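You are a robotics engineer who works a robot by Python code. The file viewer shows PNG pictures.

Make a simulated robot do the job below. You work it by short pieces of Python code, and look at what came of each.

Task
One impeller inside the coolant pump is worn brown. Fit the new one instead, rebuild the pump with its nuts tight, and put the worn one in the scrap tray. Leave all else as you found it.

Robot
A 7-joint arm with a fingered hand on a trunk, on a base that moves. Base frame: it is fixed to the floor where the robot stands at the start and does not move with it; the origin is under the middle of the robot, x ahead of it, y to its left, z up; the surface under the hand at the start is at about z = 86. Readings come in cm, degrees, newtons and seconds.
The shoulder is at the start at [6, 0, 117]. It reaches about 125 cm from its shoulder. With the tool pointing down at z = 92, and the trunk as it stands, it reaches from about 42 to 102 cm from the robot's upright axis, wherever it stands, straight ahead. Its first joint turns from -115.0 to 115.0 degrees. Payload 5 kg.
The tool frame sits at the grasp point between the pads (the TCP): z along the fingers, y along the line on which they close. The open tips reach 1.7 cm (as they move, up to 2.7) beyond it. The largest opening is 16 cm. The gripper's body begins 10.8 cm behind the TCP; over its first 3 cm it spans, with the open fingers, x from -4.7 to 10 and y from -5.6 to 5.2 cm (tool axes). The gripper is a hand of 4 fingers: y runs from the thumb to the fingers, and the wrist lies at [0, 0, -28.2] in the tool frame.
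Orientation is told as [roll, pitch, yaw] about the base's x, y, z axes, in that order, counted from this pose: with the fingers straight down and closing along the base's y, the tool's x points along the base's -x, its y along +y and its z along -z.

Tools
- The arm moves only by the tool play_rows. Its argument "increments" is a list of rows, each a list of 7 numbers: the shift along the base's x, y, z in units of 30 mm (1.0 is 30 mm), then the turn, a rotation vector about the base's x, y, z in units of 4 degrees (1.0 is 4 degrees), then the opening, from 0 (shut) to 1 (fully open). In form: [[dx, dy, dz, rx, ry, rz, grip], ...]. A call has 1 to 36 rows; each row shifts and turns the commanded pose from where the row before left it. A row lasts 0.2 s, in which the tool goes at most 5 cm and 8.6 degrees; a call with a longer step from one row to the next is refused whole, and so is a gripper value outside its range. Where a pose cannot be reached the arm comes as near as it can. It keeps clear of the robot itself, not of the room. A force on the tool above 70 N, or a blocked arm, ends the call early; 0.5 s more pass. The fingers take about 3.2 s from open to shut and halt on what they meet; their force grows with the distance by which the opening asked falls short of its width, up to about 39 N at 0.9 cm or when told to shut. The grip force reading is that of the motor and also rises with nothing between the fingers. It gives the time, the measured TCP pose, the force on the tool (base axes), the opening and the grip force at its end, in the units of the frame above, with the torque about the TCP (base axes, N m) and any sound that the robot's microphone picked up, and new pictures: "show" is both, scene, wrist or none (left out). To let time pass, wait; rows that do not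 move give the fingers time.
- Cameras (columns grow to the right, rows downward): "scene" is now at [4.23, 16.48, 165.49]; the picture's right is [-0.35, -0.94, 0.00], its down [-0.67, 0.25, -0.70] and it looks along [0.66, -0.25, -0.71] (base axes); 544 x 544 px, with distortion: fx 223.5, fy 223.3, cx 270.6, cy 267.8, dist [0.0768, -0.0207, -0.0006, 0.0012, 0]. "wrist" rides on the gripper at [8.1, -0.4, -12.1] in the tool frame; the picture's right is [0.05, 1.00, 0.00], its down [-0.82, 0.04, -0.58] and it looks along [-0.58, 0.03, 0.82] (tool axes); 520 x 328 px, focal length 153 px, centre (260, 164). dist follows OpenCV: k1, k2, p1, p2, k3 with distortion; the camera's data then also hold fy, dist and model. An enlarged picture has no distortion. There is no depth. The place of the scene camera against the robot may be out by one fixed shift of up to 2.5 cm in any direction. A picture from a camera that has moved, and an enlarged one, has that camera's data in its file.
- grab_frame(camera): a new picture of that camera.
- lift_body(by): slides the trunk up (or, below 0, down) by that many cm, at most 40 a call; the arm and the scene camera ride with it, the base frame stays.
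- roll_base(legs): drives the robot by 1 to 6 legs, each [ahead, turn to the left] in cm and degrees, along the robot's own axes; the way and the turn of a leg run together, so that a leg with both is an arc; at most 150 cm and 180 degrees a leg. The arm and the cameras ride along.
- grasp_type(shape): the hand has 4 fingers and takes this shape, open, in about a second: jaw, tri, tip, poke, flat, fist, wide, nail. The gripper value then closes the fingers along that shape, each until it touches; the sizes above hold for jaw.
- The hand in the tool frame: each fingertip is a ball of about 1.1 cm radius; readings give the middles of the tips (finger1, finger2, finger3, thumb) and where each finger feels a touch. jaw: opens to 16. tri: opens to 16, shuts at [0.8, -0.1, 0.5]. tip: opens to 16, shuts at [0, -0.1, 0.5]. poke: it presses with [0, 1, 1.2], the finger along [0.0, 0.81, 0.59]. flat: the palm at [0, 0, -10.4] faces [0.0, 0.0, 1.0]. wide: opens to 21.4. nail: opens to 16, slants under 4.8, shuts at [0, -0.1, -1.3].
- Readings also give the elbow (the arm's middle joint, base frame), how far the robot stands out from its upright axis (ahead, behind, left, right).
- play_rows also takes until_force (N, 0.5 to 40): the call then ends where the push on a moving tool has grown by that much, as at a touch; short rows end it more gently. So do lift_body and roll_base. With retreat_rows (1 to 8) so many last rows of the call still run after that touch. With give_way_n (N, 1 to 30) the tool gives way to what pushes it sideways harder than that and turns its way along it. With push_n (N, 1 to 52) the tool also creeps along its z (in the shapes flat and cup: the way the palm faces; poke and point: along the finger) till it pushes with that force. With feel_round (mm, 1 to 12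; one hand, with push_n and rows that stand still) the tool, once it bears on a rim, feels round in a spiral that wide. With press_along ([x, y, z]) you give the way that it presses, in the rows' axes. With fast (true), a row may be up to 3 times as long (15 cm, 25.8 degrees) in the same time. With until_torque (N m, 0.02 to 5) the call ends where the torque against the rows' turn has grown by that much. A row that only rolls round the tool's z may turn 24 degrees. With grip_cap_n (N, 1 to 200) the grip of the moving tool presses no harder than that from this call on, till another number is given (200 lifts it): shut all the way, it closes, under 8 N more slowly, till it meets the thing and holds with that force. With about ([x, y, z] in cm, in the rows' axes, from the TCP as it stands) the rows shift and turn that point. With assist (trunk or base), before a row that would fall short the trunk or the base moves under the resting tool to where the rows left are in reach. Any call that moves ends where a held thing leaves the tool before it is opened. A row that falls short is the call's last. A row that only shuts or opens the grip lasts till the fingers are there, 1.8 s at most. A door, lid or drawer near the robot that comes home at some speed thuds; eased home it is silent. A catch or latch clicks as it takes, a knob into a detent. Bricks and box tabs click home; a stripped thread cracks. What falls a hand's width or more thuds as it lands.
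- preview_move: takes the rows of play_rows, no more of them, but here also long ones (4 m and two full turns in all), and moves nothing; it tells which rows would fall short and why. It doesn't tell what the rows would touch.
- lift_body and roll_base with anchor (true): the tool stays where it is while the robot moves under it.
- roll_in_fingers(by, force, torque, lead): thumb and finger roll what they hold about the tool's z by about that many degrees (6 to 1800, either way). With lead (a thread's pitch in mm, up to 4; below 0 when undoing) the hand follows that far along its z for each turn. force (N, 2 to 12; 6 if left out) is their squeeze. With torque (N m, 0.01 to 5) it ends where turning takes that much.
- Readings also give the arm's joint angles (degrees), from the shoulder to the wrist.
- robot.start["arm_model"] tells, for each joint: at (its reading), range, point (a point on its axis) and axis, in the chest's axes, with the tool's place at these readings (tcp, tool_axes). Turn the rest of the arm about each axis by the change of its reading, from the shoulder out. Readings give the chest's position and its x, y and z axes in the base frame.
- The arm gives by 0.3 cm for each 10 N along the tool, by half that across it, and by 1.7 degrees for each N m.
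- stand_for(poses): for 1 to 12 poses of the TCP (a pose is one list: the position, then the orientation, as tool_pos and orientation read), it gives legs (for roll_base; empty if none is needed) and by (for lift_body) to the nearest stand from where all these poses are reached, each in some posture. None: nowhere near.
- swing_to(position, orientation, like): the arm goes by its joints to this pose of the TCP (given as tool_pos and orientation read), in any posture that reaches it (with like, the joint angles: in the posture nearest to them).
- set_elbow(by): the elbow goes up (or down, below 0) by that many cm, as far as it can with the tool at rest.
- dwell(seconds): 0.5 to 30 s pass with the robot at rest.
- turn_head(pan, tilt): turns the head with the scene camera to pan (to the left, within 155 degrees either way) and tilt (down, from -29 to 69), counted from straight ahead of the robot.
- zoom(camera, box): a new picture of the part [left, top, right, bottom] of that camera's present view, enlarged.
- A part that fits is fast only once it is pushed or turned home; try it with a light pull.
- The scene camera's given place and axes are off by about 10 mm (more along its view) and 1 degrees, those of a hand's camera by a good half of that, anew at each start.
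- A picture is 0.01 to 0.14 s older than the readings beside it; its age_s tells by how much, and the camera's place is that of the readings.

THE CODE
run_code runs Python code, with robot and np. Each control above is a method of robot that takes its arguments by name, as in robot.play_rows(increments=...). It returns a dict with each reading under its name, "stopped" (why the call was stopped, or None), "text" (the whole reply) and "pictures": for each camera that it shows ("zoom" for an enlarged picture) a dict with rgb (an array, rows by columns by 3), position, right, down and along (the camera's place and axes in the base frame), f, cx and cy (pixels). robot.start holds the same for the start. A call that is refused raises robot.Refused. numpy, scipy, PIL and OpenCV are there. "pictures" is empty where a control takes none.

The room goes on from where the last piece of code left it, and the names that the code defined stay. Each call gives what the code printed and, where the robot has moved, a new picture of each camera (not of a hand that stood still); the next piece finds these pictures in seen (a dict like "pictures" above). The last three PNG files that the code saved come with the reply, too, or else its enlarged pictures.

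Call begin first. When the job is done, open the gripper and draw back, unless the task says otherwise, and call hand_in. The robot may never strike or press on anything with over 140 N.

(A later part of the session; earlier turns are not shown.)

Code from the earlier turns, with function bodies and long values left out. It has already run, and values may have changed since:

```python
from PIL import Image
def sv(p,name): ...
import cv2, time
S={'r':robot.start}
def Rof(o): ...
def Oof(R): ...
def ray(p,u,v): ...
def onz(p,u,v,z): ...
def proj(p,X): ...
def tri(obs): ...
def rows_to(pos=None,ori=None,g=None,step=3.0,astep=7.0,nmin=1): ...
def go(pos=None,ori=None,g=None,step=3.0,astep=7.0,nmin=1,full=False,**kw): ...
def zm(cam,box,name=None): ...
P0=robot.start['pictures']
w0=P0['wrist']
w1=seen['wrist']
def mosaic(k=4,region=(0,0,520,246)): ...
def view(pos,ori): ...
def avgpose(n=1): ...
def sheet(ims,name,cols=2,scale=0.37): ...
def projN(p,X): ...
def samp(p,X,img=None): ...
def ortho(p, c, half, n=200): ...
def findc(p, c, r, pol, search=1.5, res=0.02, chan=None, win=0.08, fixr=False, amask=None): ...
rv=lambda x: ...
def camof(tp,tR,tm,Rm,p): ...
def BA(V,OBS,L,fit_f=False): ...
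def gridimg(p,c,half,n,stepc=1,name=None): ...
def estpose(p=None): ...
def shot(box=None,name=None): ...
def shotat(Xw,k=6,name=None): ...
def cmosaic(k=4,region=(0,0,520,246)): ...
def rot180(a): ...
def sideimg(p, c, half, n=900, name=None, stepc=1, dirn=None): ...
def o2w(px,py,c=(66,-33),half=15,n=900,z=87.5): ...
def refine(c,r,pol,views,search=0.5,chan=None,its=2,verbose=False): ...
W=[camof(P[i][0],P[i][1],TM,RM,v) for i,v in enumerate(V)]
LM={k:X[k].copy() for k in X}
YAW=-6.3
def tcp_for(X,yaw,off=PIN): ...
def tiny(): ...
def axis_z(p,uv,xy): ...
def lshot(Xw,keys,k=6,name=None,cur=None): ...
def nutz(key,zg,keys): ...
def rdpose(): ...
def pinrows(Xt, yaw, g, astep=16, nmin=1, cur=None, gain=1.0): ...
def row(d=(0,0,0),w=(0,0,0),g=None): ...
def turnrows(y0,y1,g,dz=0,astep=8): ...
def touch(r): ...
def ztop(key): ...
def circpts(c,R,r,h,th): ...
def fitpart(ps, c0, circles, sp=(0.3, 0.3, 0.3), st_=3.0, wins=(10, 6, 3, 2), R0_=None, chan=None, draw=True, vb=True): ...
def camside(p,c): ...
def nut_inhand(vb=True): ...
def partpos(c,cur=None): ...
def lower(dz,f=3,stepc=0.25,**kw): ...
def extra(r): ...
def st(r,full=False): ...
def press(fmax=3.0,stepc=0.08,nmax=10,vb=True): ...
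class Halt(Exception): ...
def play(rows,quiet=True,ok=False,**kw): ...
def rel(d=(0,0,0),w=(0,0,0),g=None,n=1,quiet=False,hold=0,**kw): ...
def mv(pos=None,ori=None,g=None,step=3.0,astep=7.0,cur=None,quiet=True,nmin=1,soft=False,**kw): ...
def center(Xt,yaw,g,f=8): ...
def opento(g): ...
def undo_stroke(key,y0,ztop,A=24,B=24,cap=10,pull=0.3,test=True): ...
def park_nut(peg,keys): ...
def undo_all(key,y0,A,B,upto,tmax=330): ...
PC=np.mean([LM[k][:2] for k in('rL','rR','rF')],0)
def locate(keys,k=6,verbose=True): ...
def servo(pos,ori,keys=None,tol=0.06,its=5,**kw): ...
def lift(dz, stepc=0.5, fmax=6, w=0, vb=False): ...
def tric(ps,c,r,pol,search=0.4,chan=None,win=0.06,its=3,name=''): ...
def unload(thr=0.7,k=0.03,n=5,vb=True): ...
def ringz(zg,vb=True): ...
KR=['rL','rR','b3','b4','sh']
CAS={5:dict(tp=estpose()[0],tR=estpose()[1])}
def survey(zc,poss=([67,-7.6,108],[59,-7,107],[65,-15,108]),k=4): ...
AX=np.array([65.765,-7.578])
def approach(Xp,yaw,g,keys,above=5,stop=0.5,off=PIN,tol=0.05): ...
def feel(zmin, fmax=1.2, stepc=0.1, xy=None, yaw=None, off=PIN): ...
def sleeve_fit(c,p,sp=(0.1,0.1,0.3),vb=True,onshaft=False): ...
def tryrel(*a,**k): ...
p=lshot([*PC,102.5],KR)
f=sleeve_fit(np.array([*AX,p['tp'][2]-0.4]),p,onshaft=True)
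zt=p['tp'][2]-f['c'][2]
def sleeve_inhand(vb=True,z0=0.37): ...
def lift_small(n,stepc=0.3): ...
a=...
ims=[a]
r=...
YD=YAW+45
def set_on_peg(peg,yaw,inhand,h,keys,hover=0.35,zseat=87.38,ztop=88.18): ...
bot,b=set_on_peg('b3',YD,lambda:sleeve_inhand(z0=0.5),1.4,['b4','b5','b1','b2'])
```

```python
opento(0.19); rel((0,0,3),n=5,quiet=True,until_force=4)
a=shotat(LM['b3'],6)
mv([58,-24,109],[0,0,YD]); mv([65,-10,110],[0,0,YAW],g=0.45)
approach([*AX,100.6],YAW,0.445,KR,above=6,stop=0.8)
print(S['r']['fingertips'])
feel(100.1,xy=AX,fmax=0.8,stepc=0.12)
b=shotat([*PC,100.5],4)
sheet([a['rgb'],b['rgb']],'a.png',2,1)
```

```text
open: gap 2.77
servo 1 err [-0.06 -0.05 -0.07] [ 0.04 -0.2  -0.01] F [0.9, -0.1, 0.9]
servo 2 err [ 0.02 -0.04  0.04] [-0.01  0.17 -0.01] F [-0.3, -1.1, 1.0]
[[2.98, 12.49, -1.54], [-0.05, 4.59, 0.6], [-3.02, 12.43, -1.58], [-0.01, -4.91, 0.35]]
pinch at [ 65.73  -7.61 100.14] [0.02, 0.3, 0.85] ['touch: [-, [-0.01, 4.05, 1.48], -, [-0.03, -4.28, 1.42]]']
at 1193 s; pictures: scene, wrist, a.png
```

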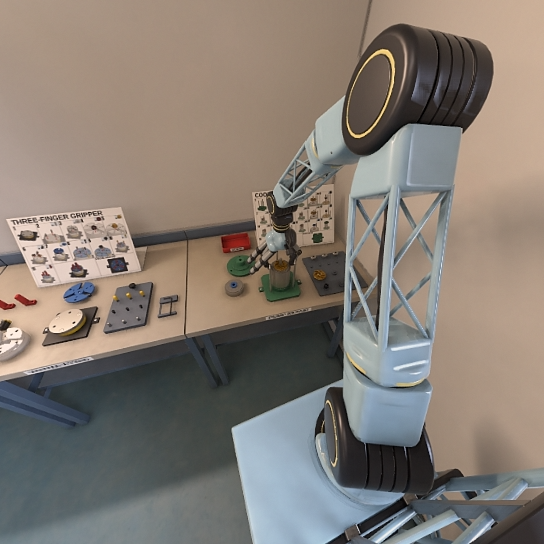

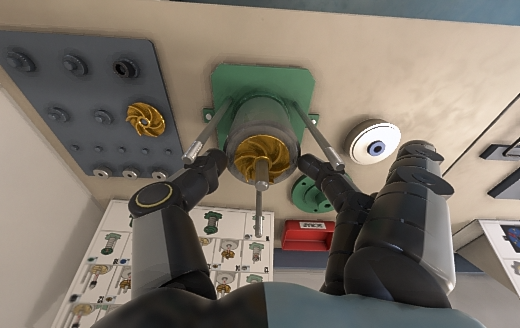

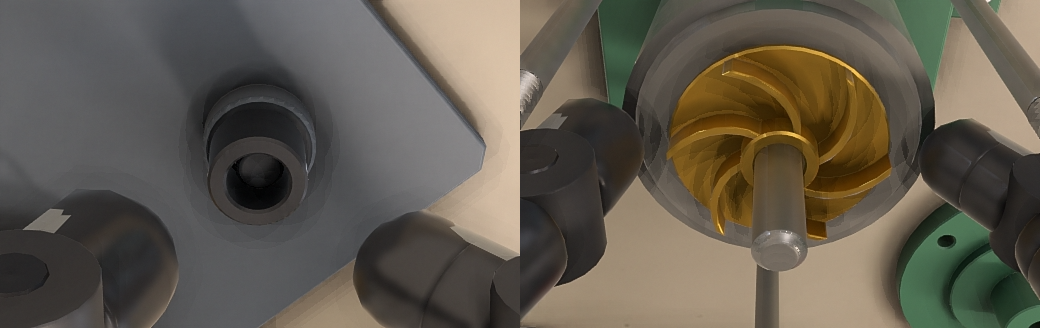

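```python
rel((0,0,0.75),n=2,quiet=True); opento(0.395); print(S['r']['fingertips'],touch(S['r']))
feel(100.3,xy=AX,fmax=0.8,stepc=0.08)
r=play([row(g=0.3)]*4,grip_cap_n=8); st(r); print(touch(r),r['fingertips'])
def imp_fit(c,p,sp=(0.1,0.1,0.3),vb=True,onshaft=False,wins=(10,6,3,2)):
    # c is the middle of the hub's top
    a=camside(p,c)
    cs=[(2.9,-0.8,0,[(a-60,a+60)]),(0.98,0,0,[(a-60,a+60)]),(0.68,0,0,[(a-60,a+60)])]
    if not onshaft: cs+=[(0.98,0,0,[(a+120,a+240)]),(0.68,0,0,[(a+60,a+300)]),(2.9,-0.8,0,[(a+130,a+230)])]
    return fitpart(p,c,cs,sp=sp,st_=3,wins=wins,vb=vb)
for i in range(4):
    r=tryrel((0,0,0.25),hold=3,quiet=True); r=unload(vb=False); print(r['tool_pos'],r['mean force'],r['finger_gap'],r['grip_force'],touch(r))
p=lshot([*PC,101],KR,k=4); f=imp_fit(np.array([*AX,p['tp'][2]-0.7]),p,onshaft=True); print(p['tp'])
Image.fromarray(f['im'][0]).save('a.png')
```

```text
[[2.98, 12.49, -1.54], [0.04, 4.19, 0.62], [-3.01, 12.23, -1.21], [0.05, -4.41, 0.4]] []
pinch at [ 65.77  -7.57 100.29] [-0.2, 0.01, 0.96] ['touch: [-, [-0.02, 3.68, 1.46], -, [0.06, -3.81, 1.46]]']
pos [65.83, -7.46, 100.84] ori [-0.1, -0.2, -6.3] F [0.02, 0.68, 1.99] M [-0.17, 0.04, -0.01] gap 5.63 gf 7.6 
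['touch: [-, [0.07, 3.82, 1.81], -, [0.04, -2.98, 0.4]]'] [[2.93, 10.83, -0.18], [0.03, 3.87, 0.57], [-3.03, 10.76, -0.23], [-0.06, -4.01, 0.45]]
[65.82, -7.57, 100.93] [0.15, 0.6, -0.56] 5.22 8.0 ['touch: [-, [0.13, 3.31, 1.44], -, [0.03, -3.59, 1.08]]']
[65.82, -7.52, 101.27] [0.16, 0.17, -1.01] 5.15 8.3 ['touch: [-, [0.12, 2.75, 0.54], -, [0.0, -2.99, 0.5]]']
[65.88, -7.45, 101.5] [0.29, -0.05, -0.84] 5.15 7.6 ['touch: [-, [0.15, 2.89, 0.59], -, [0.04, -3.05, 0.49]]']
[65.93, -7.45, 101.85] [-0.06, 0.16, -1.01] 5.15 7.7 ['touch: [-, [0.22, 2.77, 0.62], -, [0.04, -3.01, 0.51]]']
fit [ 65.779  -7.58  101.349] tilt [-1.2 -0.3] med px 0.33 [(30, 30), (30, 30), (30, 30)]
[ 65.85246237  -7.45637859 101.78707137]
at 1204 s; pictures: scene, wrist, a.png
```

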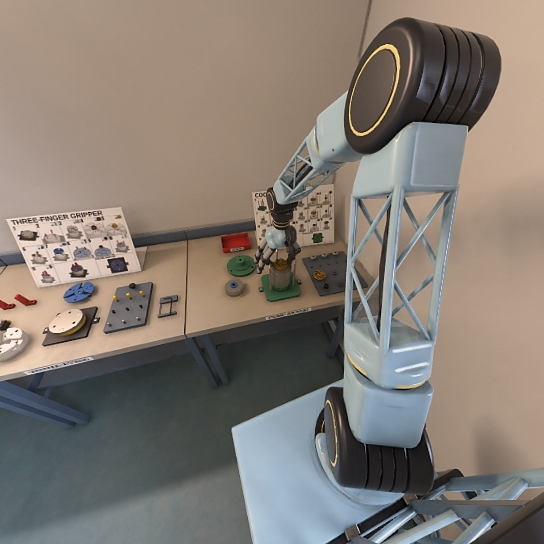

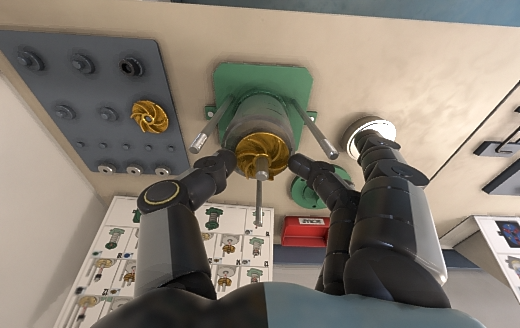

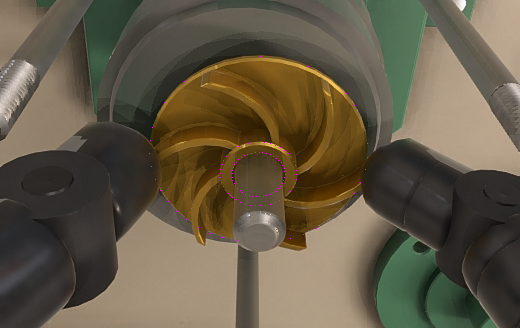

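```python
def imp_inhand(vb=True,z0=0.45):
    p=shot(); Xn=p['tp']+p['tR']@np.array([0,-0.14,z0]); p=shotat(Xn+[0,0,-0.4],4)
    f=imp_fit(Xn,p,sp=(0.15,0.15,0.2),vb=False)
    c=p['tR'].T@(f['c']-p['tp']); ax=p['tR'].T@f['ax']
    if vb: print('hub top in tool',c.round(2),'tilt',np.degrees(ax[:2]).round(1),round(f['med'],2))
    return c,ax,f['im'][0]
lift_small(13,0.33); rel((0,0,2.5),n=5,quiet=True)
c,ax,a=imp_inhand()
r=robot.dwell(seconds=4); S['r']=r; print(touch(r),r['finger_gap'],r['grip_force'])
c,ax,b=imp_inhand()
sheet([a,b],'a.png',2,1)
```

```text
[(102.08, [0.44, -0.3, -0.84], 5.14), (102.31, [0.14, -0.34, -0.92], 5.15), (102.67, [0.41, -0.06, -0.81], 5.15), (102.97, [0.1, -0.13, -0.76], 5.15), (103.46, [-0.12, -0.25, -0.63], 5.15), (103.68, [-0.48, 0.26, -0.85], 5.15), (104.06, [0.36, -0.54, -0.95], 5.15), (104.41, [0.05, 0.03, -0.74], 5.15), (104.78, [0.47, 0.31, -0.67], 5.18), (105.13, [0.24, 0.47, -0.79], 5.18), (105.38, [-0.01, 0.13, -0.82], 5.18), (105.7, [-0.17, -0.17, -0.38], 5.18), (106.19, [-0.02, -0.23, -0.74], 5.18)]
['touch: [-, [0.18, 2.82, 0.63], -, [-0.02, -3.02, 0.57]]']
hub top in tool [-0.01 -0.09  0.59] tilt [ 0.9 -0.3] 0.59
['touch: [-, [0.21, 2.75, 0.59], -, [0.06, -3.05, 0.65]]'] 5.18 7.7
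hub top in tool [-0.16 -0.09  0.75] tilt [ 0.6 -0.6] 0.41
at 1226 s; pictures: scene, wrist, a.png
```

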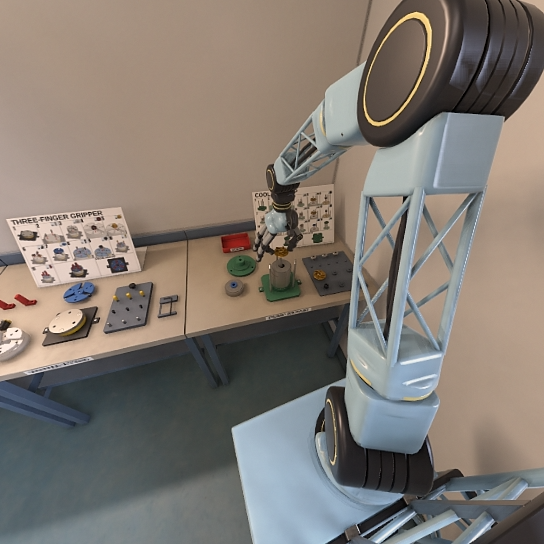

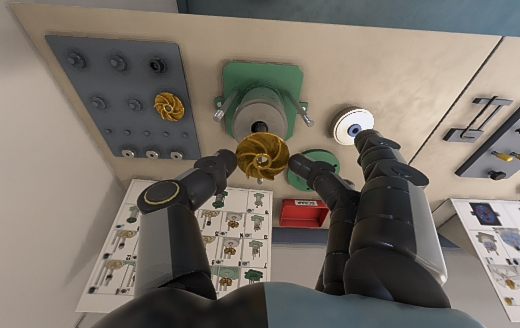

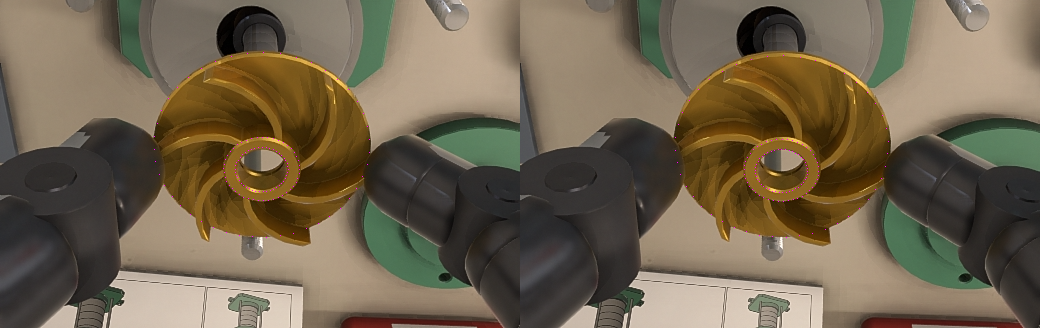

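```python
def imp_fit(c,p,sp=(0.1,0.1,0.3),vb=True,onshaft=False,wins=(10,6,3,2),st_=3):
    a=camside(p,c)
    cs=[(2.9,-0.97,-1,[(a-55,a+55)]),(0.97,0,0,[(a-60,a+60)]),(0.7,0,0,[(a-60,a+60)])]
    if not onshaft: cs+=[(0.99,-0.03,0,[(a+120,a+240)]),(0.7,0,0,[(a+60,a+300)]),(2.9,-0.8,-1,[(a+125,a+235)])]
    return fitpart(p,c,cs,sp=sp,st_=st_,wins=wins,vb=vb,chan=[0.7,0.3,-1])
for i in (13,14): imp_fit(np.array([64.615,-27.08,88.38]),W[i],sp=(0.3,0.3,0.3),wins=(5,3,2))
def imp_inhand(vb=True,z0=0.47):
    p=shot(); Xn=p['tp']+p['tR']@np.array([0,-0.14,z0]); p=shotat(Xn+[0,0,-0.4],4)
    f=imp_fit(Xn,p,sp=(0.15,0.15,0.1),vb=False)
    c=p['tR'].T@(f['c']-p['tp']); ax=p['tR'].T@f['ax']
    if vb: print('hub top in tool',c.round(2),'tilt',np.degrees(ax[:2]).round(1),round(f['med'],2))
    return c,ax,f['im'][0]
imp_inhand(); imp_inhand()
mv([58,-28,109],[0,0,YD],step=1.0,astep=3)
mv(tcp_for(LM['b4']+[0,0,5],YD),[0,0,YD],step=1.0,until_force=5)
bot,b=set_on_peg('b4',YD,imp_inhand,1.0,['b5','b1','b2'])
Image.fromarray(b).save('a.png')
```

```text
fit [ 64.639 -27.1    88.286] tilt [-0.6 -1.7] med px 0.73 [(28, 28), (30, 30), (30, 30), (30, 30), (60, 60), (26, 28)]
fit [ 64.756 -27.025  88.13 ] tilt [-1.2 -0.1] med px 0.76 [(28, 28), (30, 30), (30, 30), (30, 30), (60, 60), (26, 28)]
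hub top in tool [-0.02 -0.09  0.52] tilt [-0.9 -0.1] 0.2
hub top in tool [-0.02 -0.09  0.52] tilt [-0.9 -0.1] 0.2
hub top in tool [-0.02 -0.09  0.55] tilt [-0.3 -0.4] 0.32
servo 2 err [-0.05  0.03  0.09] [-0.14 -0.12 -0.1 ] F [0.6, 0.3, -0.8]
pinch at [ 56.3  -33.71  87.35] [-0.19, -0.14, 1.11] ['touch: [-, [0.18, 2.75, 0.59], -, [0.05, -3.0, 0.63]]']
loc [ 56.242 -33.651  88.91 ] [1.000e-01 2.000e-02 3.884e+01] corr [0.01 0.01 0.  ] ['b5'] res 0.0
hub top in tool [-0.04 -0.07  0.56] tilt [-0.3 -0.2] 0.33
underside [ 56.31 -33.68  87.35] peg [ 56.34 -33.72  88.18]
at 1246 s; pictures: scene, wrist, a.png
```

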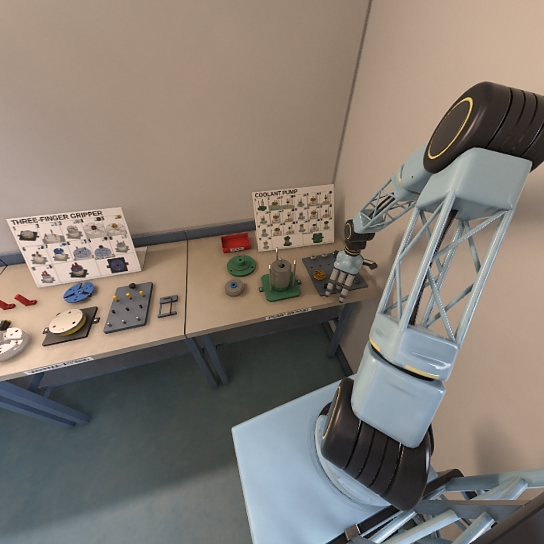

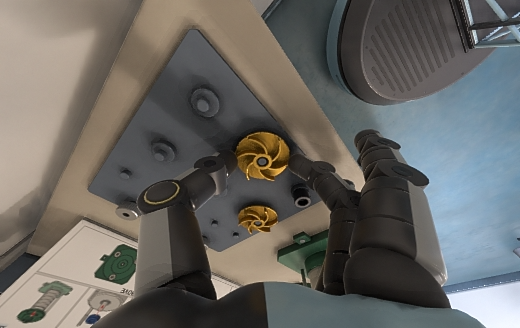

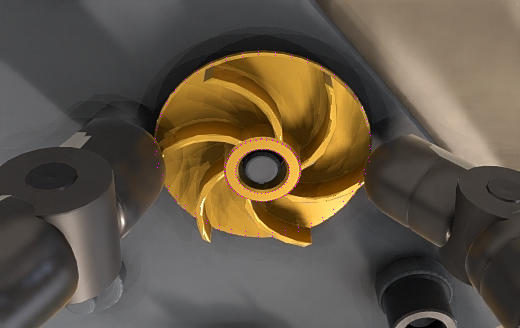

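```python
opento(0.42); rel((0,0,3),n=5,quiet=True,until_force=4)
mv([58,-28,110],[0,0,YD]); mv([65,-10,110],[0,0,YAW],g=0.63)
def grip_casing(zsh):
    approach([*AX,zsh-0.75],YAW,0.62,KR,above=108-zsh,stop=0.0)
    print(touch(S['r']))
    r=play([row(g=0.44)]*4,grip_cap_n=20); st(r); print(touch(r),r['fingertips'])
    unload(vb=False); cur=locate(KR); return cur
cur=grip_casing(99.2); CAS[4]=dict(grip=cur)
a=shot([170,80,350,220])
r=lift(1.5,stepc=0.3,fmax=4,w=3)
b=shot([170,80,350,220])
sheet([a['rgb'],b['rgb']],'a.png',2,1)
```

```text
servo 1 err [-0.05 -0.09 -0.16] [-0.   -0.04 -0.06] F [0.6, 0.5, -0.4]
servo 3 err [0.01 0.   0.  ] [ 0.02 -0.01 -0.06] F [-0.7, -0.6, -0.4]
[]
pos [65.84, -7.32, 98.87] ori [0.0, 0.1, -6.3] F [-0.22, 0.2, 0.12] M [0.01, 0.04, -0.05] gap 7.71 gf 19.9 
['touch: [[3.05, 5.39, -5.55], [0.0, 3.99, 0.57], -, [-0.01, -4.5, 0.44]]'] [[3.09, 10.31, 0.14], [-0.04, 4.68, 0.59], [-3.02, 9.89, 0.44], [0.02, -5.39, 0.4]]
loc [65.768 -7.359 98.92 ] [ 0.01  0.12 -6.27] corr [-0.02  0.03  0.09] ['rL', 'rR', 'sh'] res 5.7
[[0.1, 0.9, -2.7], [-0.1, 0.2, -3.0], [-0.2, 0.1, -2.7], [-0.1, -0.2, -3.2], [-0.1, 0.4, -2.8]]
at 1267 s; pictures: scene, wrist, a.png
```

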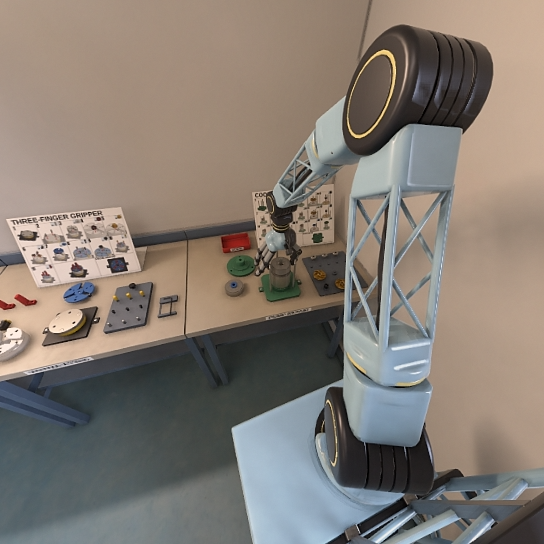

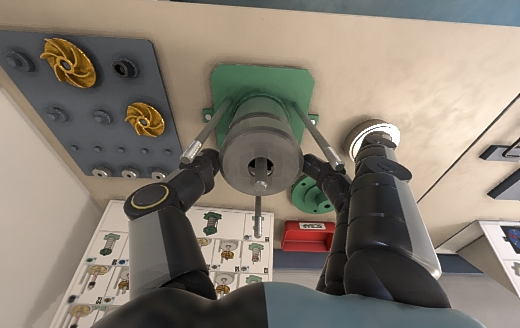

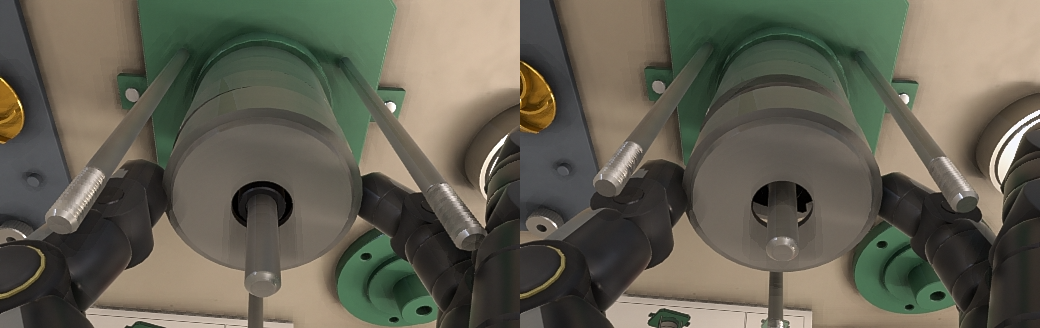

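```python
lift(9,stepc=0.75,fmax=4,w=3)
def put_casing(n,xy):
    mv([*xy,109.5],[0,0,YAW],step=1.5)
    mv([*xy,90.0],[0,0,YAW],step=1.5,until_force=5)
    r=lower(2.5,f=2,stepc=0.25)
    r=press(0.0,stepc=0.1,nmax=12,vb=False)
    CAS[n].update(tp=estpose()[0],tR=estpose()[1]); print(CAS[n]['tp'],touch(r),r['mean force'])
    rel((0,0,0.06),quiet=True); opento(0.63); rel((0,0,4),n=4,until_force=5,quiet=True)
put_casing(4,[61.3,13.5])
mv([63,8,110],[0,0,YAW])
TOPV=survey(98.6)
sheet([p['rgb'] for p in TOPV],'a.png',2,1)
```

```text
[[-0.2, 0.4, -3.3], [0.2, -0.3, -2.9], [0.0, -0.2, -2.9], [0.2, 0.0, -3.1], [0.2, 0.1, -2.8], [0.2, 0.4, -2.9], [0.1, -0.2, -2.6], [-0.1, -0.1, -2.5], [0.2, -0.3, -3.0], [-0.1, -0.1, -2.9], [-0.1, 0.6, -2.6], [-0.1, 0.2, -3.0]]
pos [61.52, 13.32, 88.15] ori [-0.1, 0.0, -6.4] F [0.4, -0.9, -2.2] M [0.08, 0.03, -0.02] gap 7.7 gf 19.6 STOP stopped in row 10: the force on the tool changed by as much 
[61.40793313 13.31697226 88.14386011] ['touch: [-, [-0.02, 3.96, 0.6], -, [0.02, -4.38, 0.4]]'] [-0.52, -0.71, 1.97]
at 1305 s; pictures: scene, wrist, a.png
```

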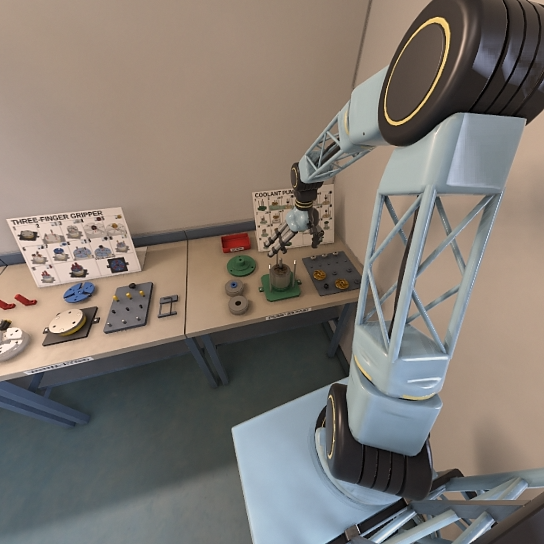

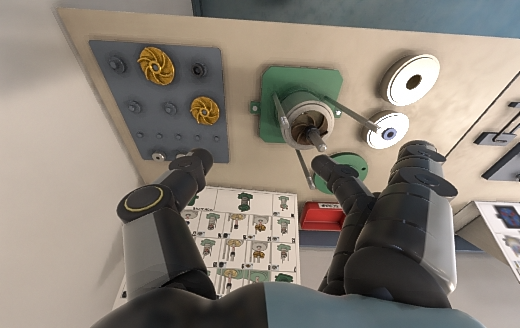

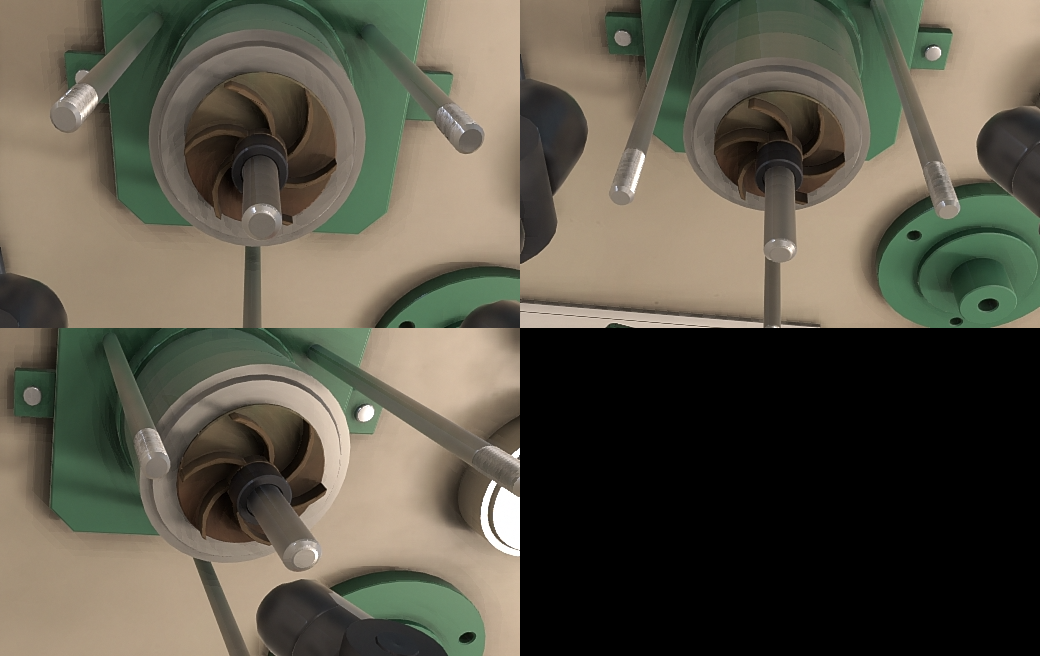

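```python
tric(TOPV,[*PC,99.5],0.95,0,search=0.15,name='sleeve top')
tric(TOPV,[*PC,96.8],4.2,0,search=0.2,name='shoulder')
mv([65,-9,110],[0,0,YAW],g=0.19)
approach([*AX,99.5],YAW,0.175,KR,above=7.5,stop=0.5)
opento(0.165); print(S['r']['fingertips'],touch(S['r']))
feel(99.1,xy=AX,fmax=0.8,stepc=0.07)
r=play([row(g=0.07)]*4,grip_cap_n=5); st(r); print(touch(r),r['fingertips'])
for i in range(4):
    r=tryrel((0,0,0.25),hold=3,quiet=True); r=unload(vb=False); print(r['tool_pos'],r['mean force'],r['finger_gap'],r['grip_force'],touch(r))
p=lshot([*PC,100.2],KR); f=sleeve_fit(np.array([*AX,p['tp'][2]-0.4]),p,onshaft=True); print(p['tp'])
Image.fromarray(f['im'][0]).save('a.png')
```

```text
sleeve top [65.755 -7.615 99.451] r [np.float64(1.001), np.float64(0.974), np.float64(1.003)] rms [np.float64(0.0), np.float64(0.007), np.float64(0.004)] [0.0, 0.01, 0.01]
shoulder [65.749 -7.713 96.774] r [np.float64(4.19), np.float64(4.195), np.float64(4.194)] rms [np.float64(0.005), np.float64(0.005), np.float64(0.005)] [0.01, 0.01, 0.01]
servo 1 err [ 0.   -0.04  0.06] [-0.3  -0.02 -0.06] F [-0.2, 0.2, 0.0]
servo 0 err [0.03 0.   0.07] [0.3  0.04 0.04] F [-0.6, 0.1, -0.4]
[[3.0, 12.57, -1.59], [-0.07, 2.36, 0.61], [-3.01, 12.42, -1.56], [0.05, -2.65, 0.41]] []
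pinch at [65.77 -7.57 99.38] [-0.02, 0.46, 2.27] ['touch: [-, [0.23, 2.15, 1.82], -, [0.1, -2.92, 1.9]]']
pos [65.73, -7.43, 99.81] ori [-0.4, -0.1, -6.3] F [0.02, -0.78, 2.29] M [-0.02, -0.03, -0.02] gap 1.87 gf 5.4 
['touch: [-, [0.12, 0.96, 0.74], -, [-0.05, -1.44, 0.81]]'] [[2.98, 11.27, -0.52], [-0.04, 1.8, 0.64], [-3.01, 11.29, -0.5], [0.05, -2.08, 0.39]]
[65.84, -7.57, 100.1] [0.05, -0.21, -0.17] 1.78 4.7 ['touch: [-, [0.1, 1.0, 0.58], -, [0.01, -1.02, 0.54]]']
[65.78, -7.56, 100.24] [0.27, -0.15, -0.25] 1.78 5.1 ['touch: [-, [0.03, 0.99, 0.57], -, [0.0, -0.99, 0.46]]']
[65.77, -7.53, 100.6] [0.1, -0.34, -0.02] 1.78 4.9 ['touch: [-, [0.07, 0.98, 0.59], -, [0.02, -1.04, 0.49]]']
[65.75, -7.65, 100.78] [0.23, -0.57, -0.01] 1.78 5.5 ['touch: [-, [0.09, 1.0, 0.59], -, [-0.06, -0.98, 0.49]]']
fit [ 65.732  -7.514 100.327] tilt [ 4.3 -4.1] med px 0.43 [(28, 28), (28, 28), (26, 28), (26, 35)]
[ 65.75425782  -7.50369943 100.7579739 ]
at 1328 s; pictures: scene, wrist, a.png
```

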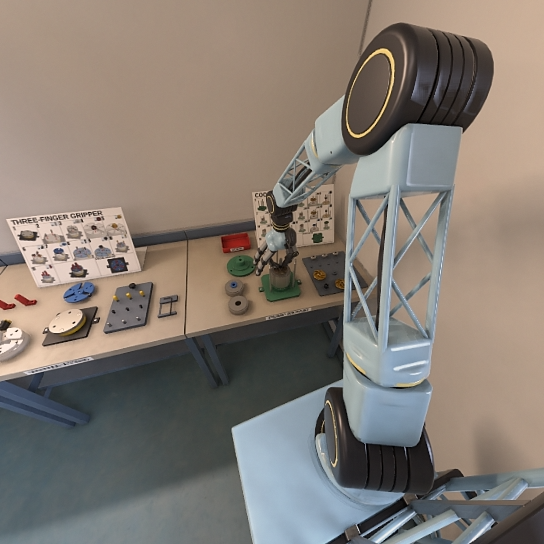

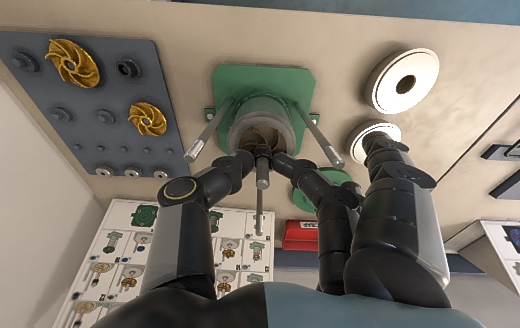

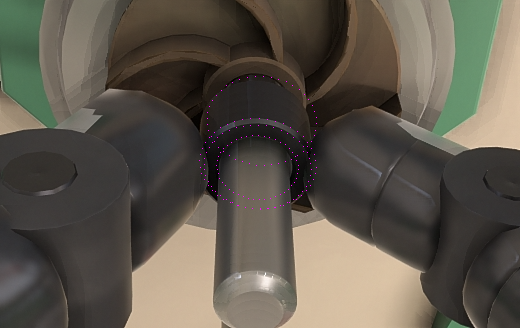

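```python
lift_small(18,0.3); rel((0,0,2.4),n=6,quiet=True)
c,ax,a=sleeve_inhand(z0=0.45)
r=robot.dwell(seconds=4); S['r']=r; print(touch(r),r['finger_gap'],r['grip_force'])
c,ax,b=sleeve_inhand(z0=0.45)
sheet([a,b],'a.png',2,1)
```

```text
[(101.04, [0.02, -0.37, 0.1], 1.78), (101.43, [-0.53, 0.21, -0.16], 1.78), (101.79, [0.07, 0.51, -0.49], 1.76), (102.07, [-0.2, 0.31, 0.07], 1.76), (102.31, [-0.05, -0.38, -0.22], 1.76), (102.56, [-0.13, -0.42, -0.2], 1.76), (102.84, [-0.52, 0.07, -0.2], 1.76), (103.24, [0.39, 0.27, 0.08], 1.77), (103.5, [0.02, 0.34, 0.08], 1.77), (103.78, [-0.06, -0.57, -0.25], 1.77), (104.23, [-0.25, -0.2, 0.25], 1.77), (104.3, [-0.32, -0.49, -0.4], 1.77), (104.57, [-0.01, 0.17, 0.19], 1.77), (105.11, [0.18, -0.41, -0.19], 1.77), (105.34, [-0.17, -0.2, -0.12], 1.77), (105.58, [0.07, 0.05, -0.16], 1.77), (105.85, [0.04, 0.33, -0.31], 1.77), (106.21, [-0.18, 0.21, -0.31], 1.77)]
['touch: [-, [0.12, 1.03, 0.64], -, [0.06, -0.96, 0.43]]']
sleeve top in tool [ 0.01 -0.02  0.44] tilt [-0.6 -0.4] 0.4
['touch: [-, [0.11, 0.88, 0.67], -, [-0.04, -1.12, 0.5]]'] 1.84 4.5
sleeve top in tool [ 0.   -0.08  0.44] tilt [-0.6 -2.6] 0.27
at 1355 s; pictures: scene, wrist, a.png
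```

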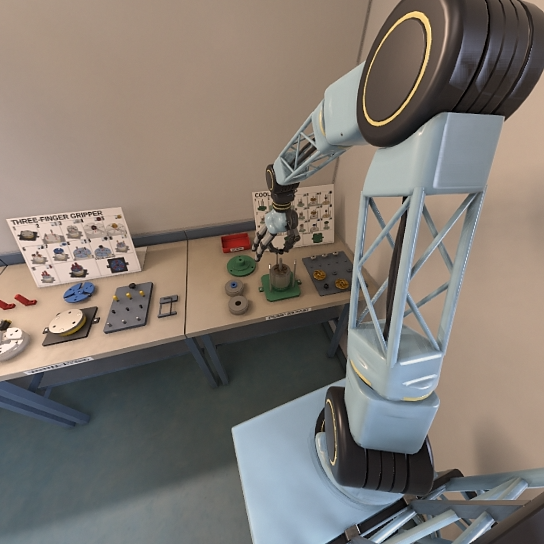

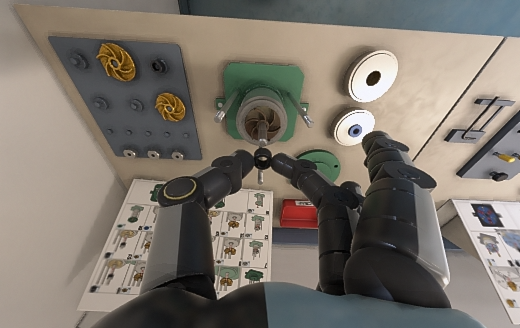

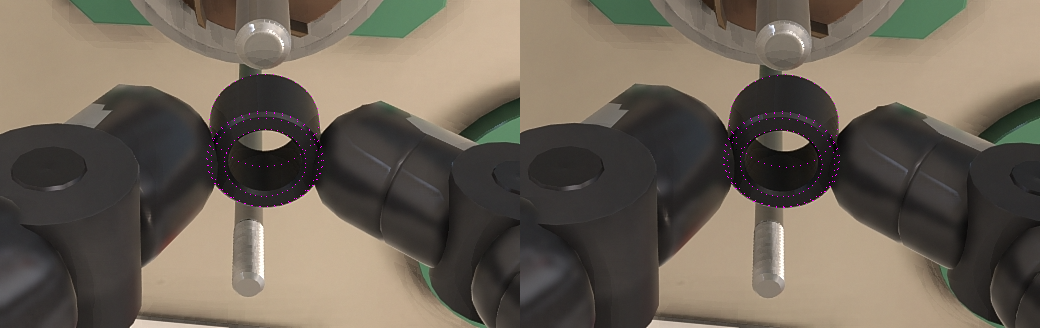

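```python
mv([63,-28,109],[0,0,YD],step=0.8,astep=3)
mv(tcp_for(LM['b1']+[0,0,5],YD),[0,0,YD],step=1.0,until_force=5)
bot,b=set_on_peg('b1',YD,lambda:sleeve_inhand(z0=0.45),1.4,['b5','b2','m3','m4'])
print(estpose()[0])
Image.fromarray(b).save('a.png')
```

```text
sleeve top in tool [ 0.01 -0.02  0.51] tilt [-0.5 -1.4] 0.46
servo 2 err [0.02 0.02 0.06] [-0.12 -0.32 -0.04] F [-0.1, 0.6, 0.2]
pinch at [ 63.76 -34.64  87.37] [0.13, 0.38, 1.27] ['touch: [-, [0.08, 1.08, 0.68], -, [-0.01, -1.02, 0.4]]']
loc [ 63.854 -34.635  89.274] [ 0.19  0.13 38.73] corr [ 0.06  0.01 -0.01] ['b5', 'b2'] res 0.1
sleeve top in tool [ 0.03 -0.01  0.42] tilt [-0.9  0.2] 0.48
underside [ 63.81 -34.68  87.45] peg [ 63.8  -34.54  88.16]
[ 63.79663829 -34.64486189  89.28551068]
at 1376 s; pictures: scene, wrist, a.png
```

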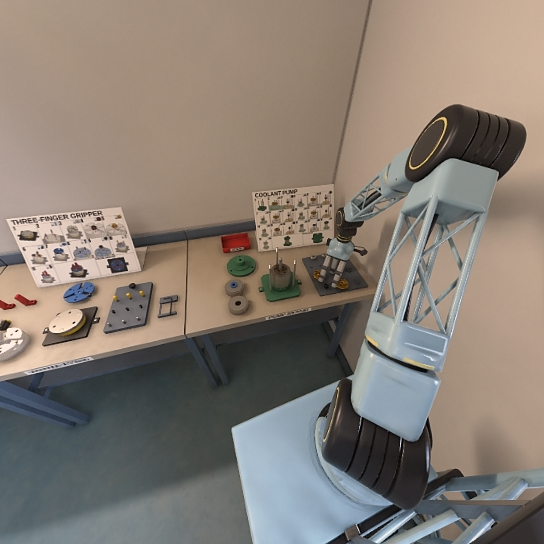

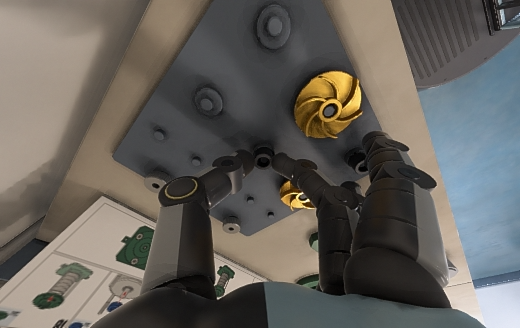

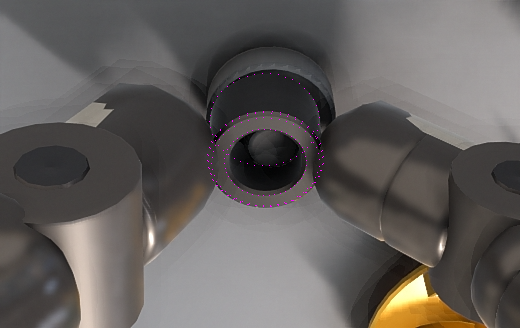

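```python
opento(0.19); rel((0,0,3),n=5,quiet=True,until_force=4)
YP=YAW-5; KR=['rL','rR','sh','m0','bolt']
mv([63,-28,110],[0,0,YD]); mv([65,-10,111],[0,0,YP],g=0.41)
approach([*AX,98.2],YP,0.395,KR,above=9,stop=0.5)
print(S['r']['fingertips'],touch(S['r']))
feel(97.95,xy=AX,fmax=0.8,stepc=0.08)
r=play([row(g=0.3)]*4,grip_cap_n=7); st(r); print(touch(r),r['fingertips'])
for i in range(4):
    r=tryrel((0,0,0.25),hold=3,quiet=True); r=unload(vb=False); print(r['tool_pos'],r['mean force'],r['finger_gap'],r['grip_force'],touch(r))
p=lshot([*PC,99],KR,k=4); f=imp_fit(np.array([*AX,p['tp'][2]-0.5]),p,onshaft=True); print(p['tp'])
Image.fromarray(f['im'][0]).save('a.png')
```

```text
servo 4 err [-0.02 -0.07 -0.1 ] [ 0.14  0.08 -0.19] F [0.2, 0.6, -0.3]
servo 3 err [-0.02  0.04  0.01] [-0.11  0.05  0.05] F [0.2, -0.1, 0.5]
[[3.05, 12.42, -1.53], [-0.01, 4.18, 0.64], [-2.95, 11.91, -1.05], [0.0, -4.43, 0.44]] []
pinch at [65.79 -7.58 97.98] [0.27, -0.17, 1.27] ['touch: [-, -, -, [-0.27, -3.98, 1.51]]']
pos [65.89, -7.37, 98.49] ori [0.0, -0.1, -11.4] F [-0.23, -0.62, 2.05] M [-0.02, 0.05, -0.01] gap 5.43 gf 6.3 
['touch: [-, [0.46, 3.58, 1.85], -, [-0.15, -3.5, 0.91]]'] [[3.03, 9.93, 0.27], [0.02, 3.66, 0.69], [-3.0, 10.27, 0.23], [-0.01, -4.14, 0.46]]
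[65.86, -7.39, 98.67] [-0.53, -0.4, 0.56] 5.33 6.9 ['touch: [-, [0.34, 3.5, 1.72], -, [-0.12, -3.16, 0.83]]']
[65.81, -7.49, 98.95] [-0.29, -0.07, -0.64] 5.15 7.3 ['touch: [-, [0.06, 2.77, 0.68], -, [-0.2, -2.94, 0.5]]']
[65.79, -7.51, 99.21] [0.17, -0.04, -0.94] 5.13 7.2 ['touch: [-, [0.06, 2.77, 0.72], -, [-0.22, -2.93, 0.53]]']
[65.74, -7.6, 99.36] [0.01, -0.07, -0.66] 5.13 7.1 ['touch: [-, [0.17, 2.73, 0.66], -, [-0.23, -2.91, 0.55]]']
fit [65.832 -7.547 98.805] tilt [-1.4  0.6] med px 0.21 [(28, 28), (30, 30), (30, 30)]
[65.83466122 -7.49465606 99.36953329]
at 1407 s; pictures: scene, wrist, a.png
```

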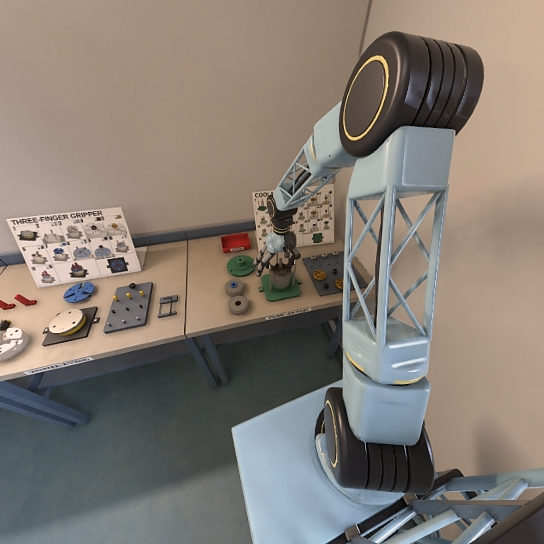

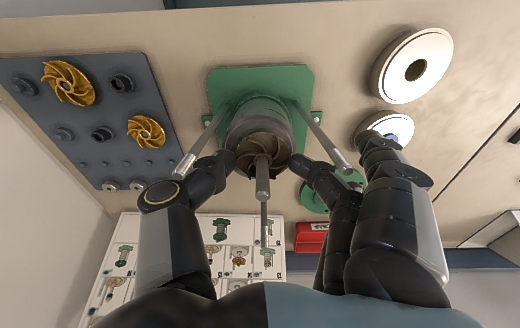

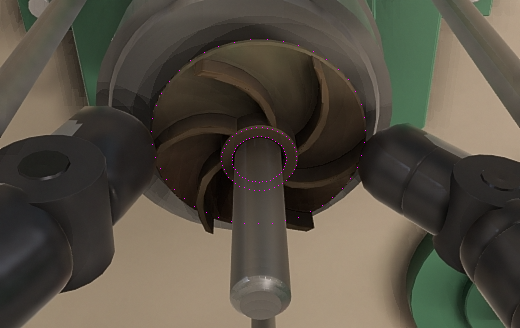

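```python
lift_small(21,0.33); rel((0,0,2.5),n=5,quiet=True)
c,ax,a=imp_inhand(z0=0.56)
# tray rim corners, from the stored survey views
ims=[]
for i in (1,2,9):
    ims.append(gridimg(W[i],[101,4.5,89.5],11,500,2))
sheet(ims,'a.png',3,1)
Image.fromarray(a).save('b.png')
```

```text
[(99.65, [-0.04, -0.17, -0.75], 5.13), (100.03, [0.35, -0.19, -0.93], 5.13), (100.42, [-0.09, 0.16, -0.92], 5.14), (100.62, [-0.1, 0.13, -0.86], 5.14), (101.17, [0.36, 0.21, -0.7], 5.14), (101.36, [0.23, -0.09, -0.86], 5.14), (101.69, [0.37, 0.04, -0.55], 5.14), (102.0, [-0.28, 0.34, -0.72], 5.14), (102.43, [0.28, -0.31, -1.1], 5.0), (102.68, [0.09, -0.28, -0.94], 5.0), (102.98, [-0.29, -0.03, -0.74], 5.0), (103.25, [-0.46, -0.43, -0.66], 5.0), (103.71, [-0.23, 0.25, -1.03], 5.02), (104.02, [-0.34, 0.09, -0.96], 5.02), (104.4, [-0.2, 0.21, -0.82], 5.04), (104.69, [-0.18, 0.19, -0.49], 5.18), (104.91, [0.58, 0.05, -0.64], 5.14), (105.32, [0.17, -0.03, -0.93], 5.14), (105.71, [-0.3, 0.1, -0.81], 5.14), (106.03, [0.21, -0.38, -0.73], 5.14), (106.26, [-0.38, -0.05, -0.45], 5.14)]
['touch: [-, [0.08, 2.87, 0.78], -, [-0.1, -2.91, 0.64]]']
hub top in tool [-0.01 -0.06  0.63] tilt [-2.2  1. ] 0.21
at 1443 s; pictures: scene, wrist, a.png, b.png
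```

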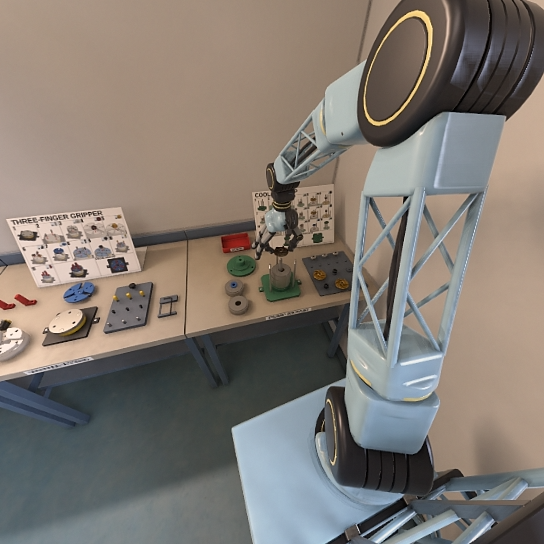

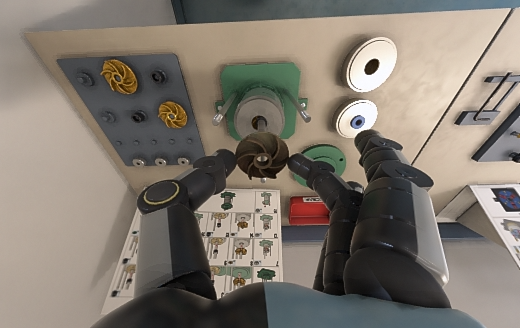

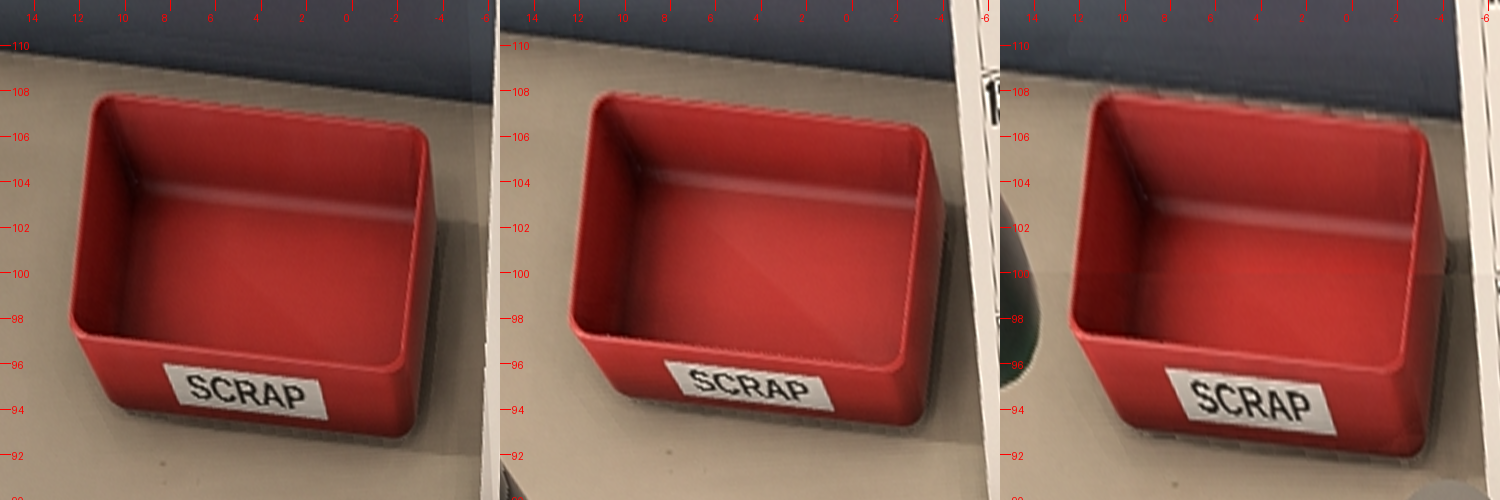

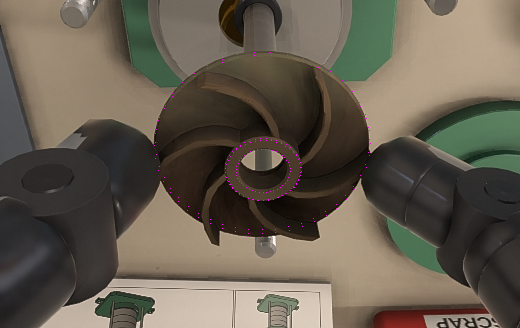

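```python
sc=P0['scene']
print('poster top left',tri([(W[7],418/0.37,363/0.37*0+0) if False else (w1,308.5,271),(w0,243,289)]))
for z in (105,110,115): print(z,onz(sc,250.5,192,z).round(1),onz(w1,308.5,271,z).round(1))
print('wall foot',onz(W[8],(1085-770)/0.37,20/0.37,0).round(1))
tp,tR=estpose()
rows=[row(np.array([100.3,7.5,109])-tp),row((0,0,-14)),row((0,-2.7,0)),row((0,0,-6.8))]
print(robot.preview_move(increments=[[float(x) for x in w] for w in rows])['text'])
```

```text
poster top left (array([109.17380604,  -6.85187739, 110.99052755]), [0.95, 0.95])
105 [120.4 -15.1 105. ] [128.3  -0.3 105. ]
110 [110.8 -12.5 110. ] [114.6  -4.9 110. ]
115 [101.2  -9.9 115. ] [100.9  -9.5 115. ]
wall foot [-30.7 -43.2   0. ]
would fall short: row 1 (row 1: the arm is stretched; short by 0.5 cm and 0.0 degrees; another posture of the arm reaches the last pose; with assist the robot looks for a place from which the rows are in reach)
fingertips at the last pose, as now bent (base frame): [[99.3, 14.8, 87.8], [101.1, 8.4, 87.6], [105.3, 14.4, 88.0], [99.6, 1.1, 87.8]]
at 1443 s; pictures: scene, wrist
```

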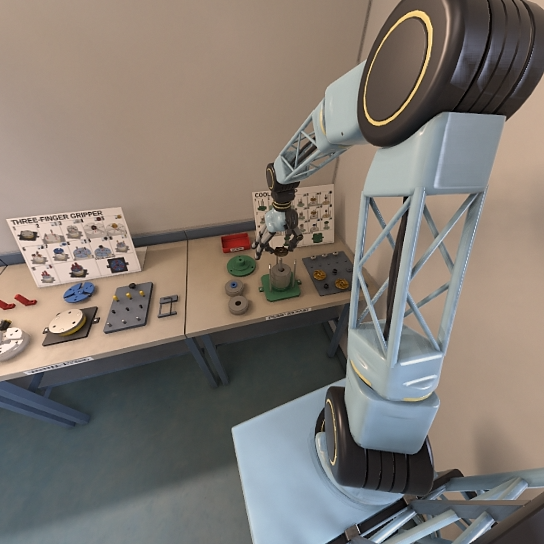

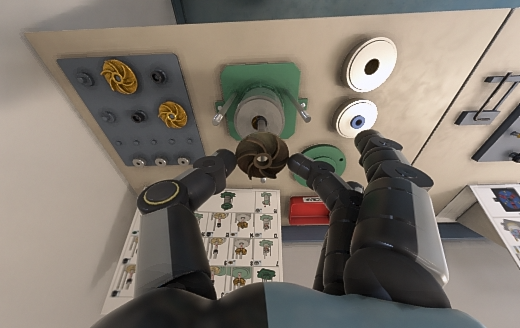

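```python
mv([72,3,109],[0,0,YAW],step=1.0)
mv([88,6,99],[0,-3,YAW],step=1.0,until_force=6)
tp,tR=estpose()
print(robot.preview_move(increments=[[float(x) for x in w] for w in [row(np.array([100.6,4.9,94])-tp,(0,-1,0)),row((0,0,-6))]])['text'])
mv([100.6,4.9,94],[0,-4,YAW],step=1.0,until_force=6)
st(S['r']); print(S['r']['joint angles'],S['r']['elbow'],S['r']['fingertips'])
p=shot([130,80,390,244]); 
im=p['rgb'].copy()
for q in [(107.9,11.3),(106.3,-3.3),(95.6,-2.2),(97.2,12.4)]:
    u,v=projN(p,[*q,89.5]); cv2.circle(im,(int(u),int(v)),3,(0,255,0),1)
z=zm('scene',[205,195,285,275])
sheet([im,z['rgb']],'a.png',2,1)
```

```text
every row is in reach
fingertips at the last pose, as now bent (base frame): [[98.7, 14.7, 87.5], [101.1, 8.5, 87.5], [104.8, 14.9, 88.1], [100.3, 1.1, 87.6]]
pos [100.67, 5.0, 94.08] ori [0.4, -4.3, -6.5] F [0.3, -0.2, -2.3] M [-0.05, 0.02, 0.01] gap 5.14 gf 6.9 
[3.3, 67.7, 18.1, 41.7, -18.5, 68.3, -73.6] [53.67, -1.3, 131.98] [[3.0, 9.54, 0.36], [-0.05, 3.6, 0.56], [-3.0, 10.27, 0.23], [-0.03, -3.95, 0.33]]
at 1460 s; pictures: scene, wrist, a.png
```

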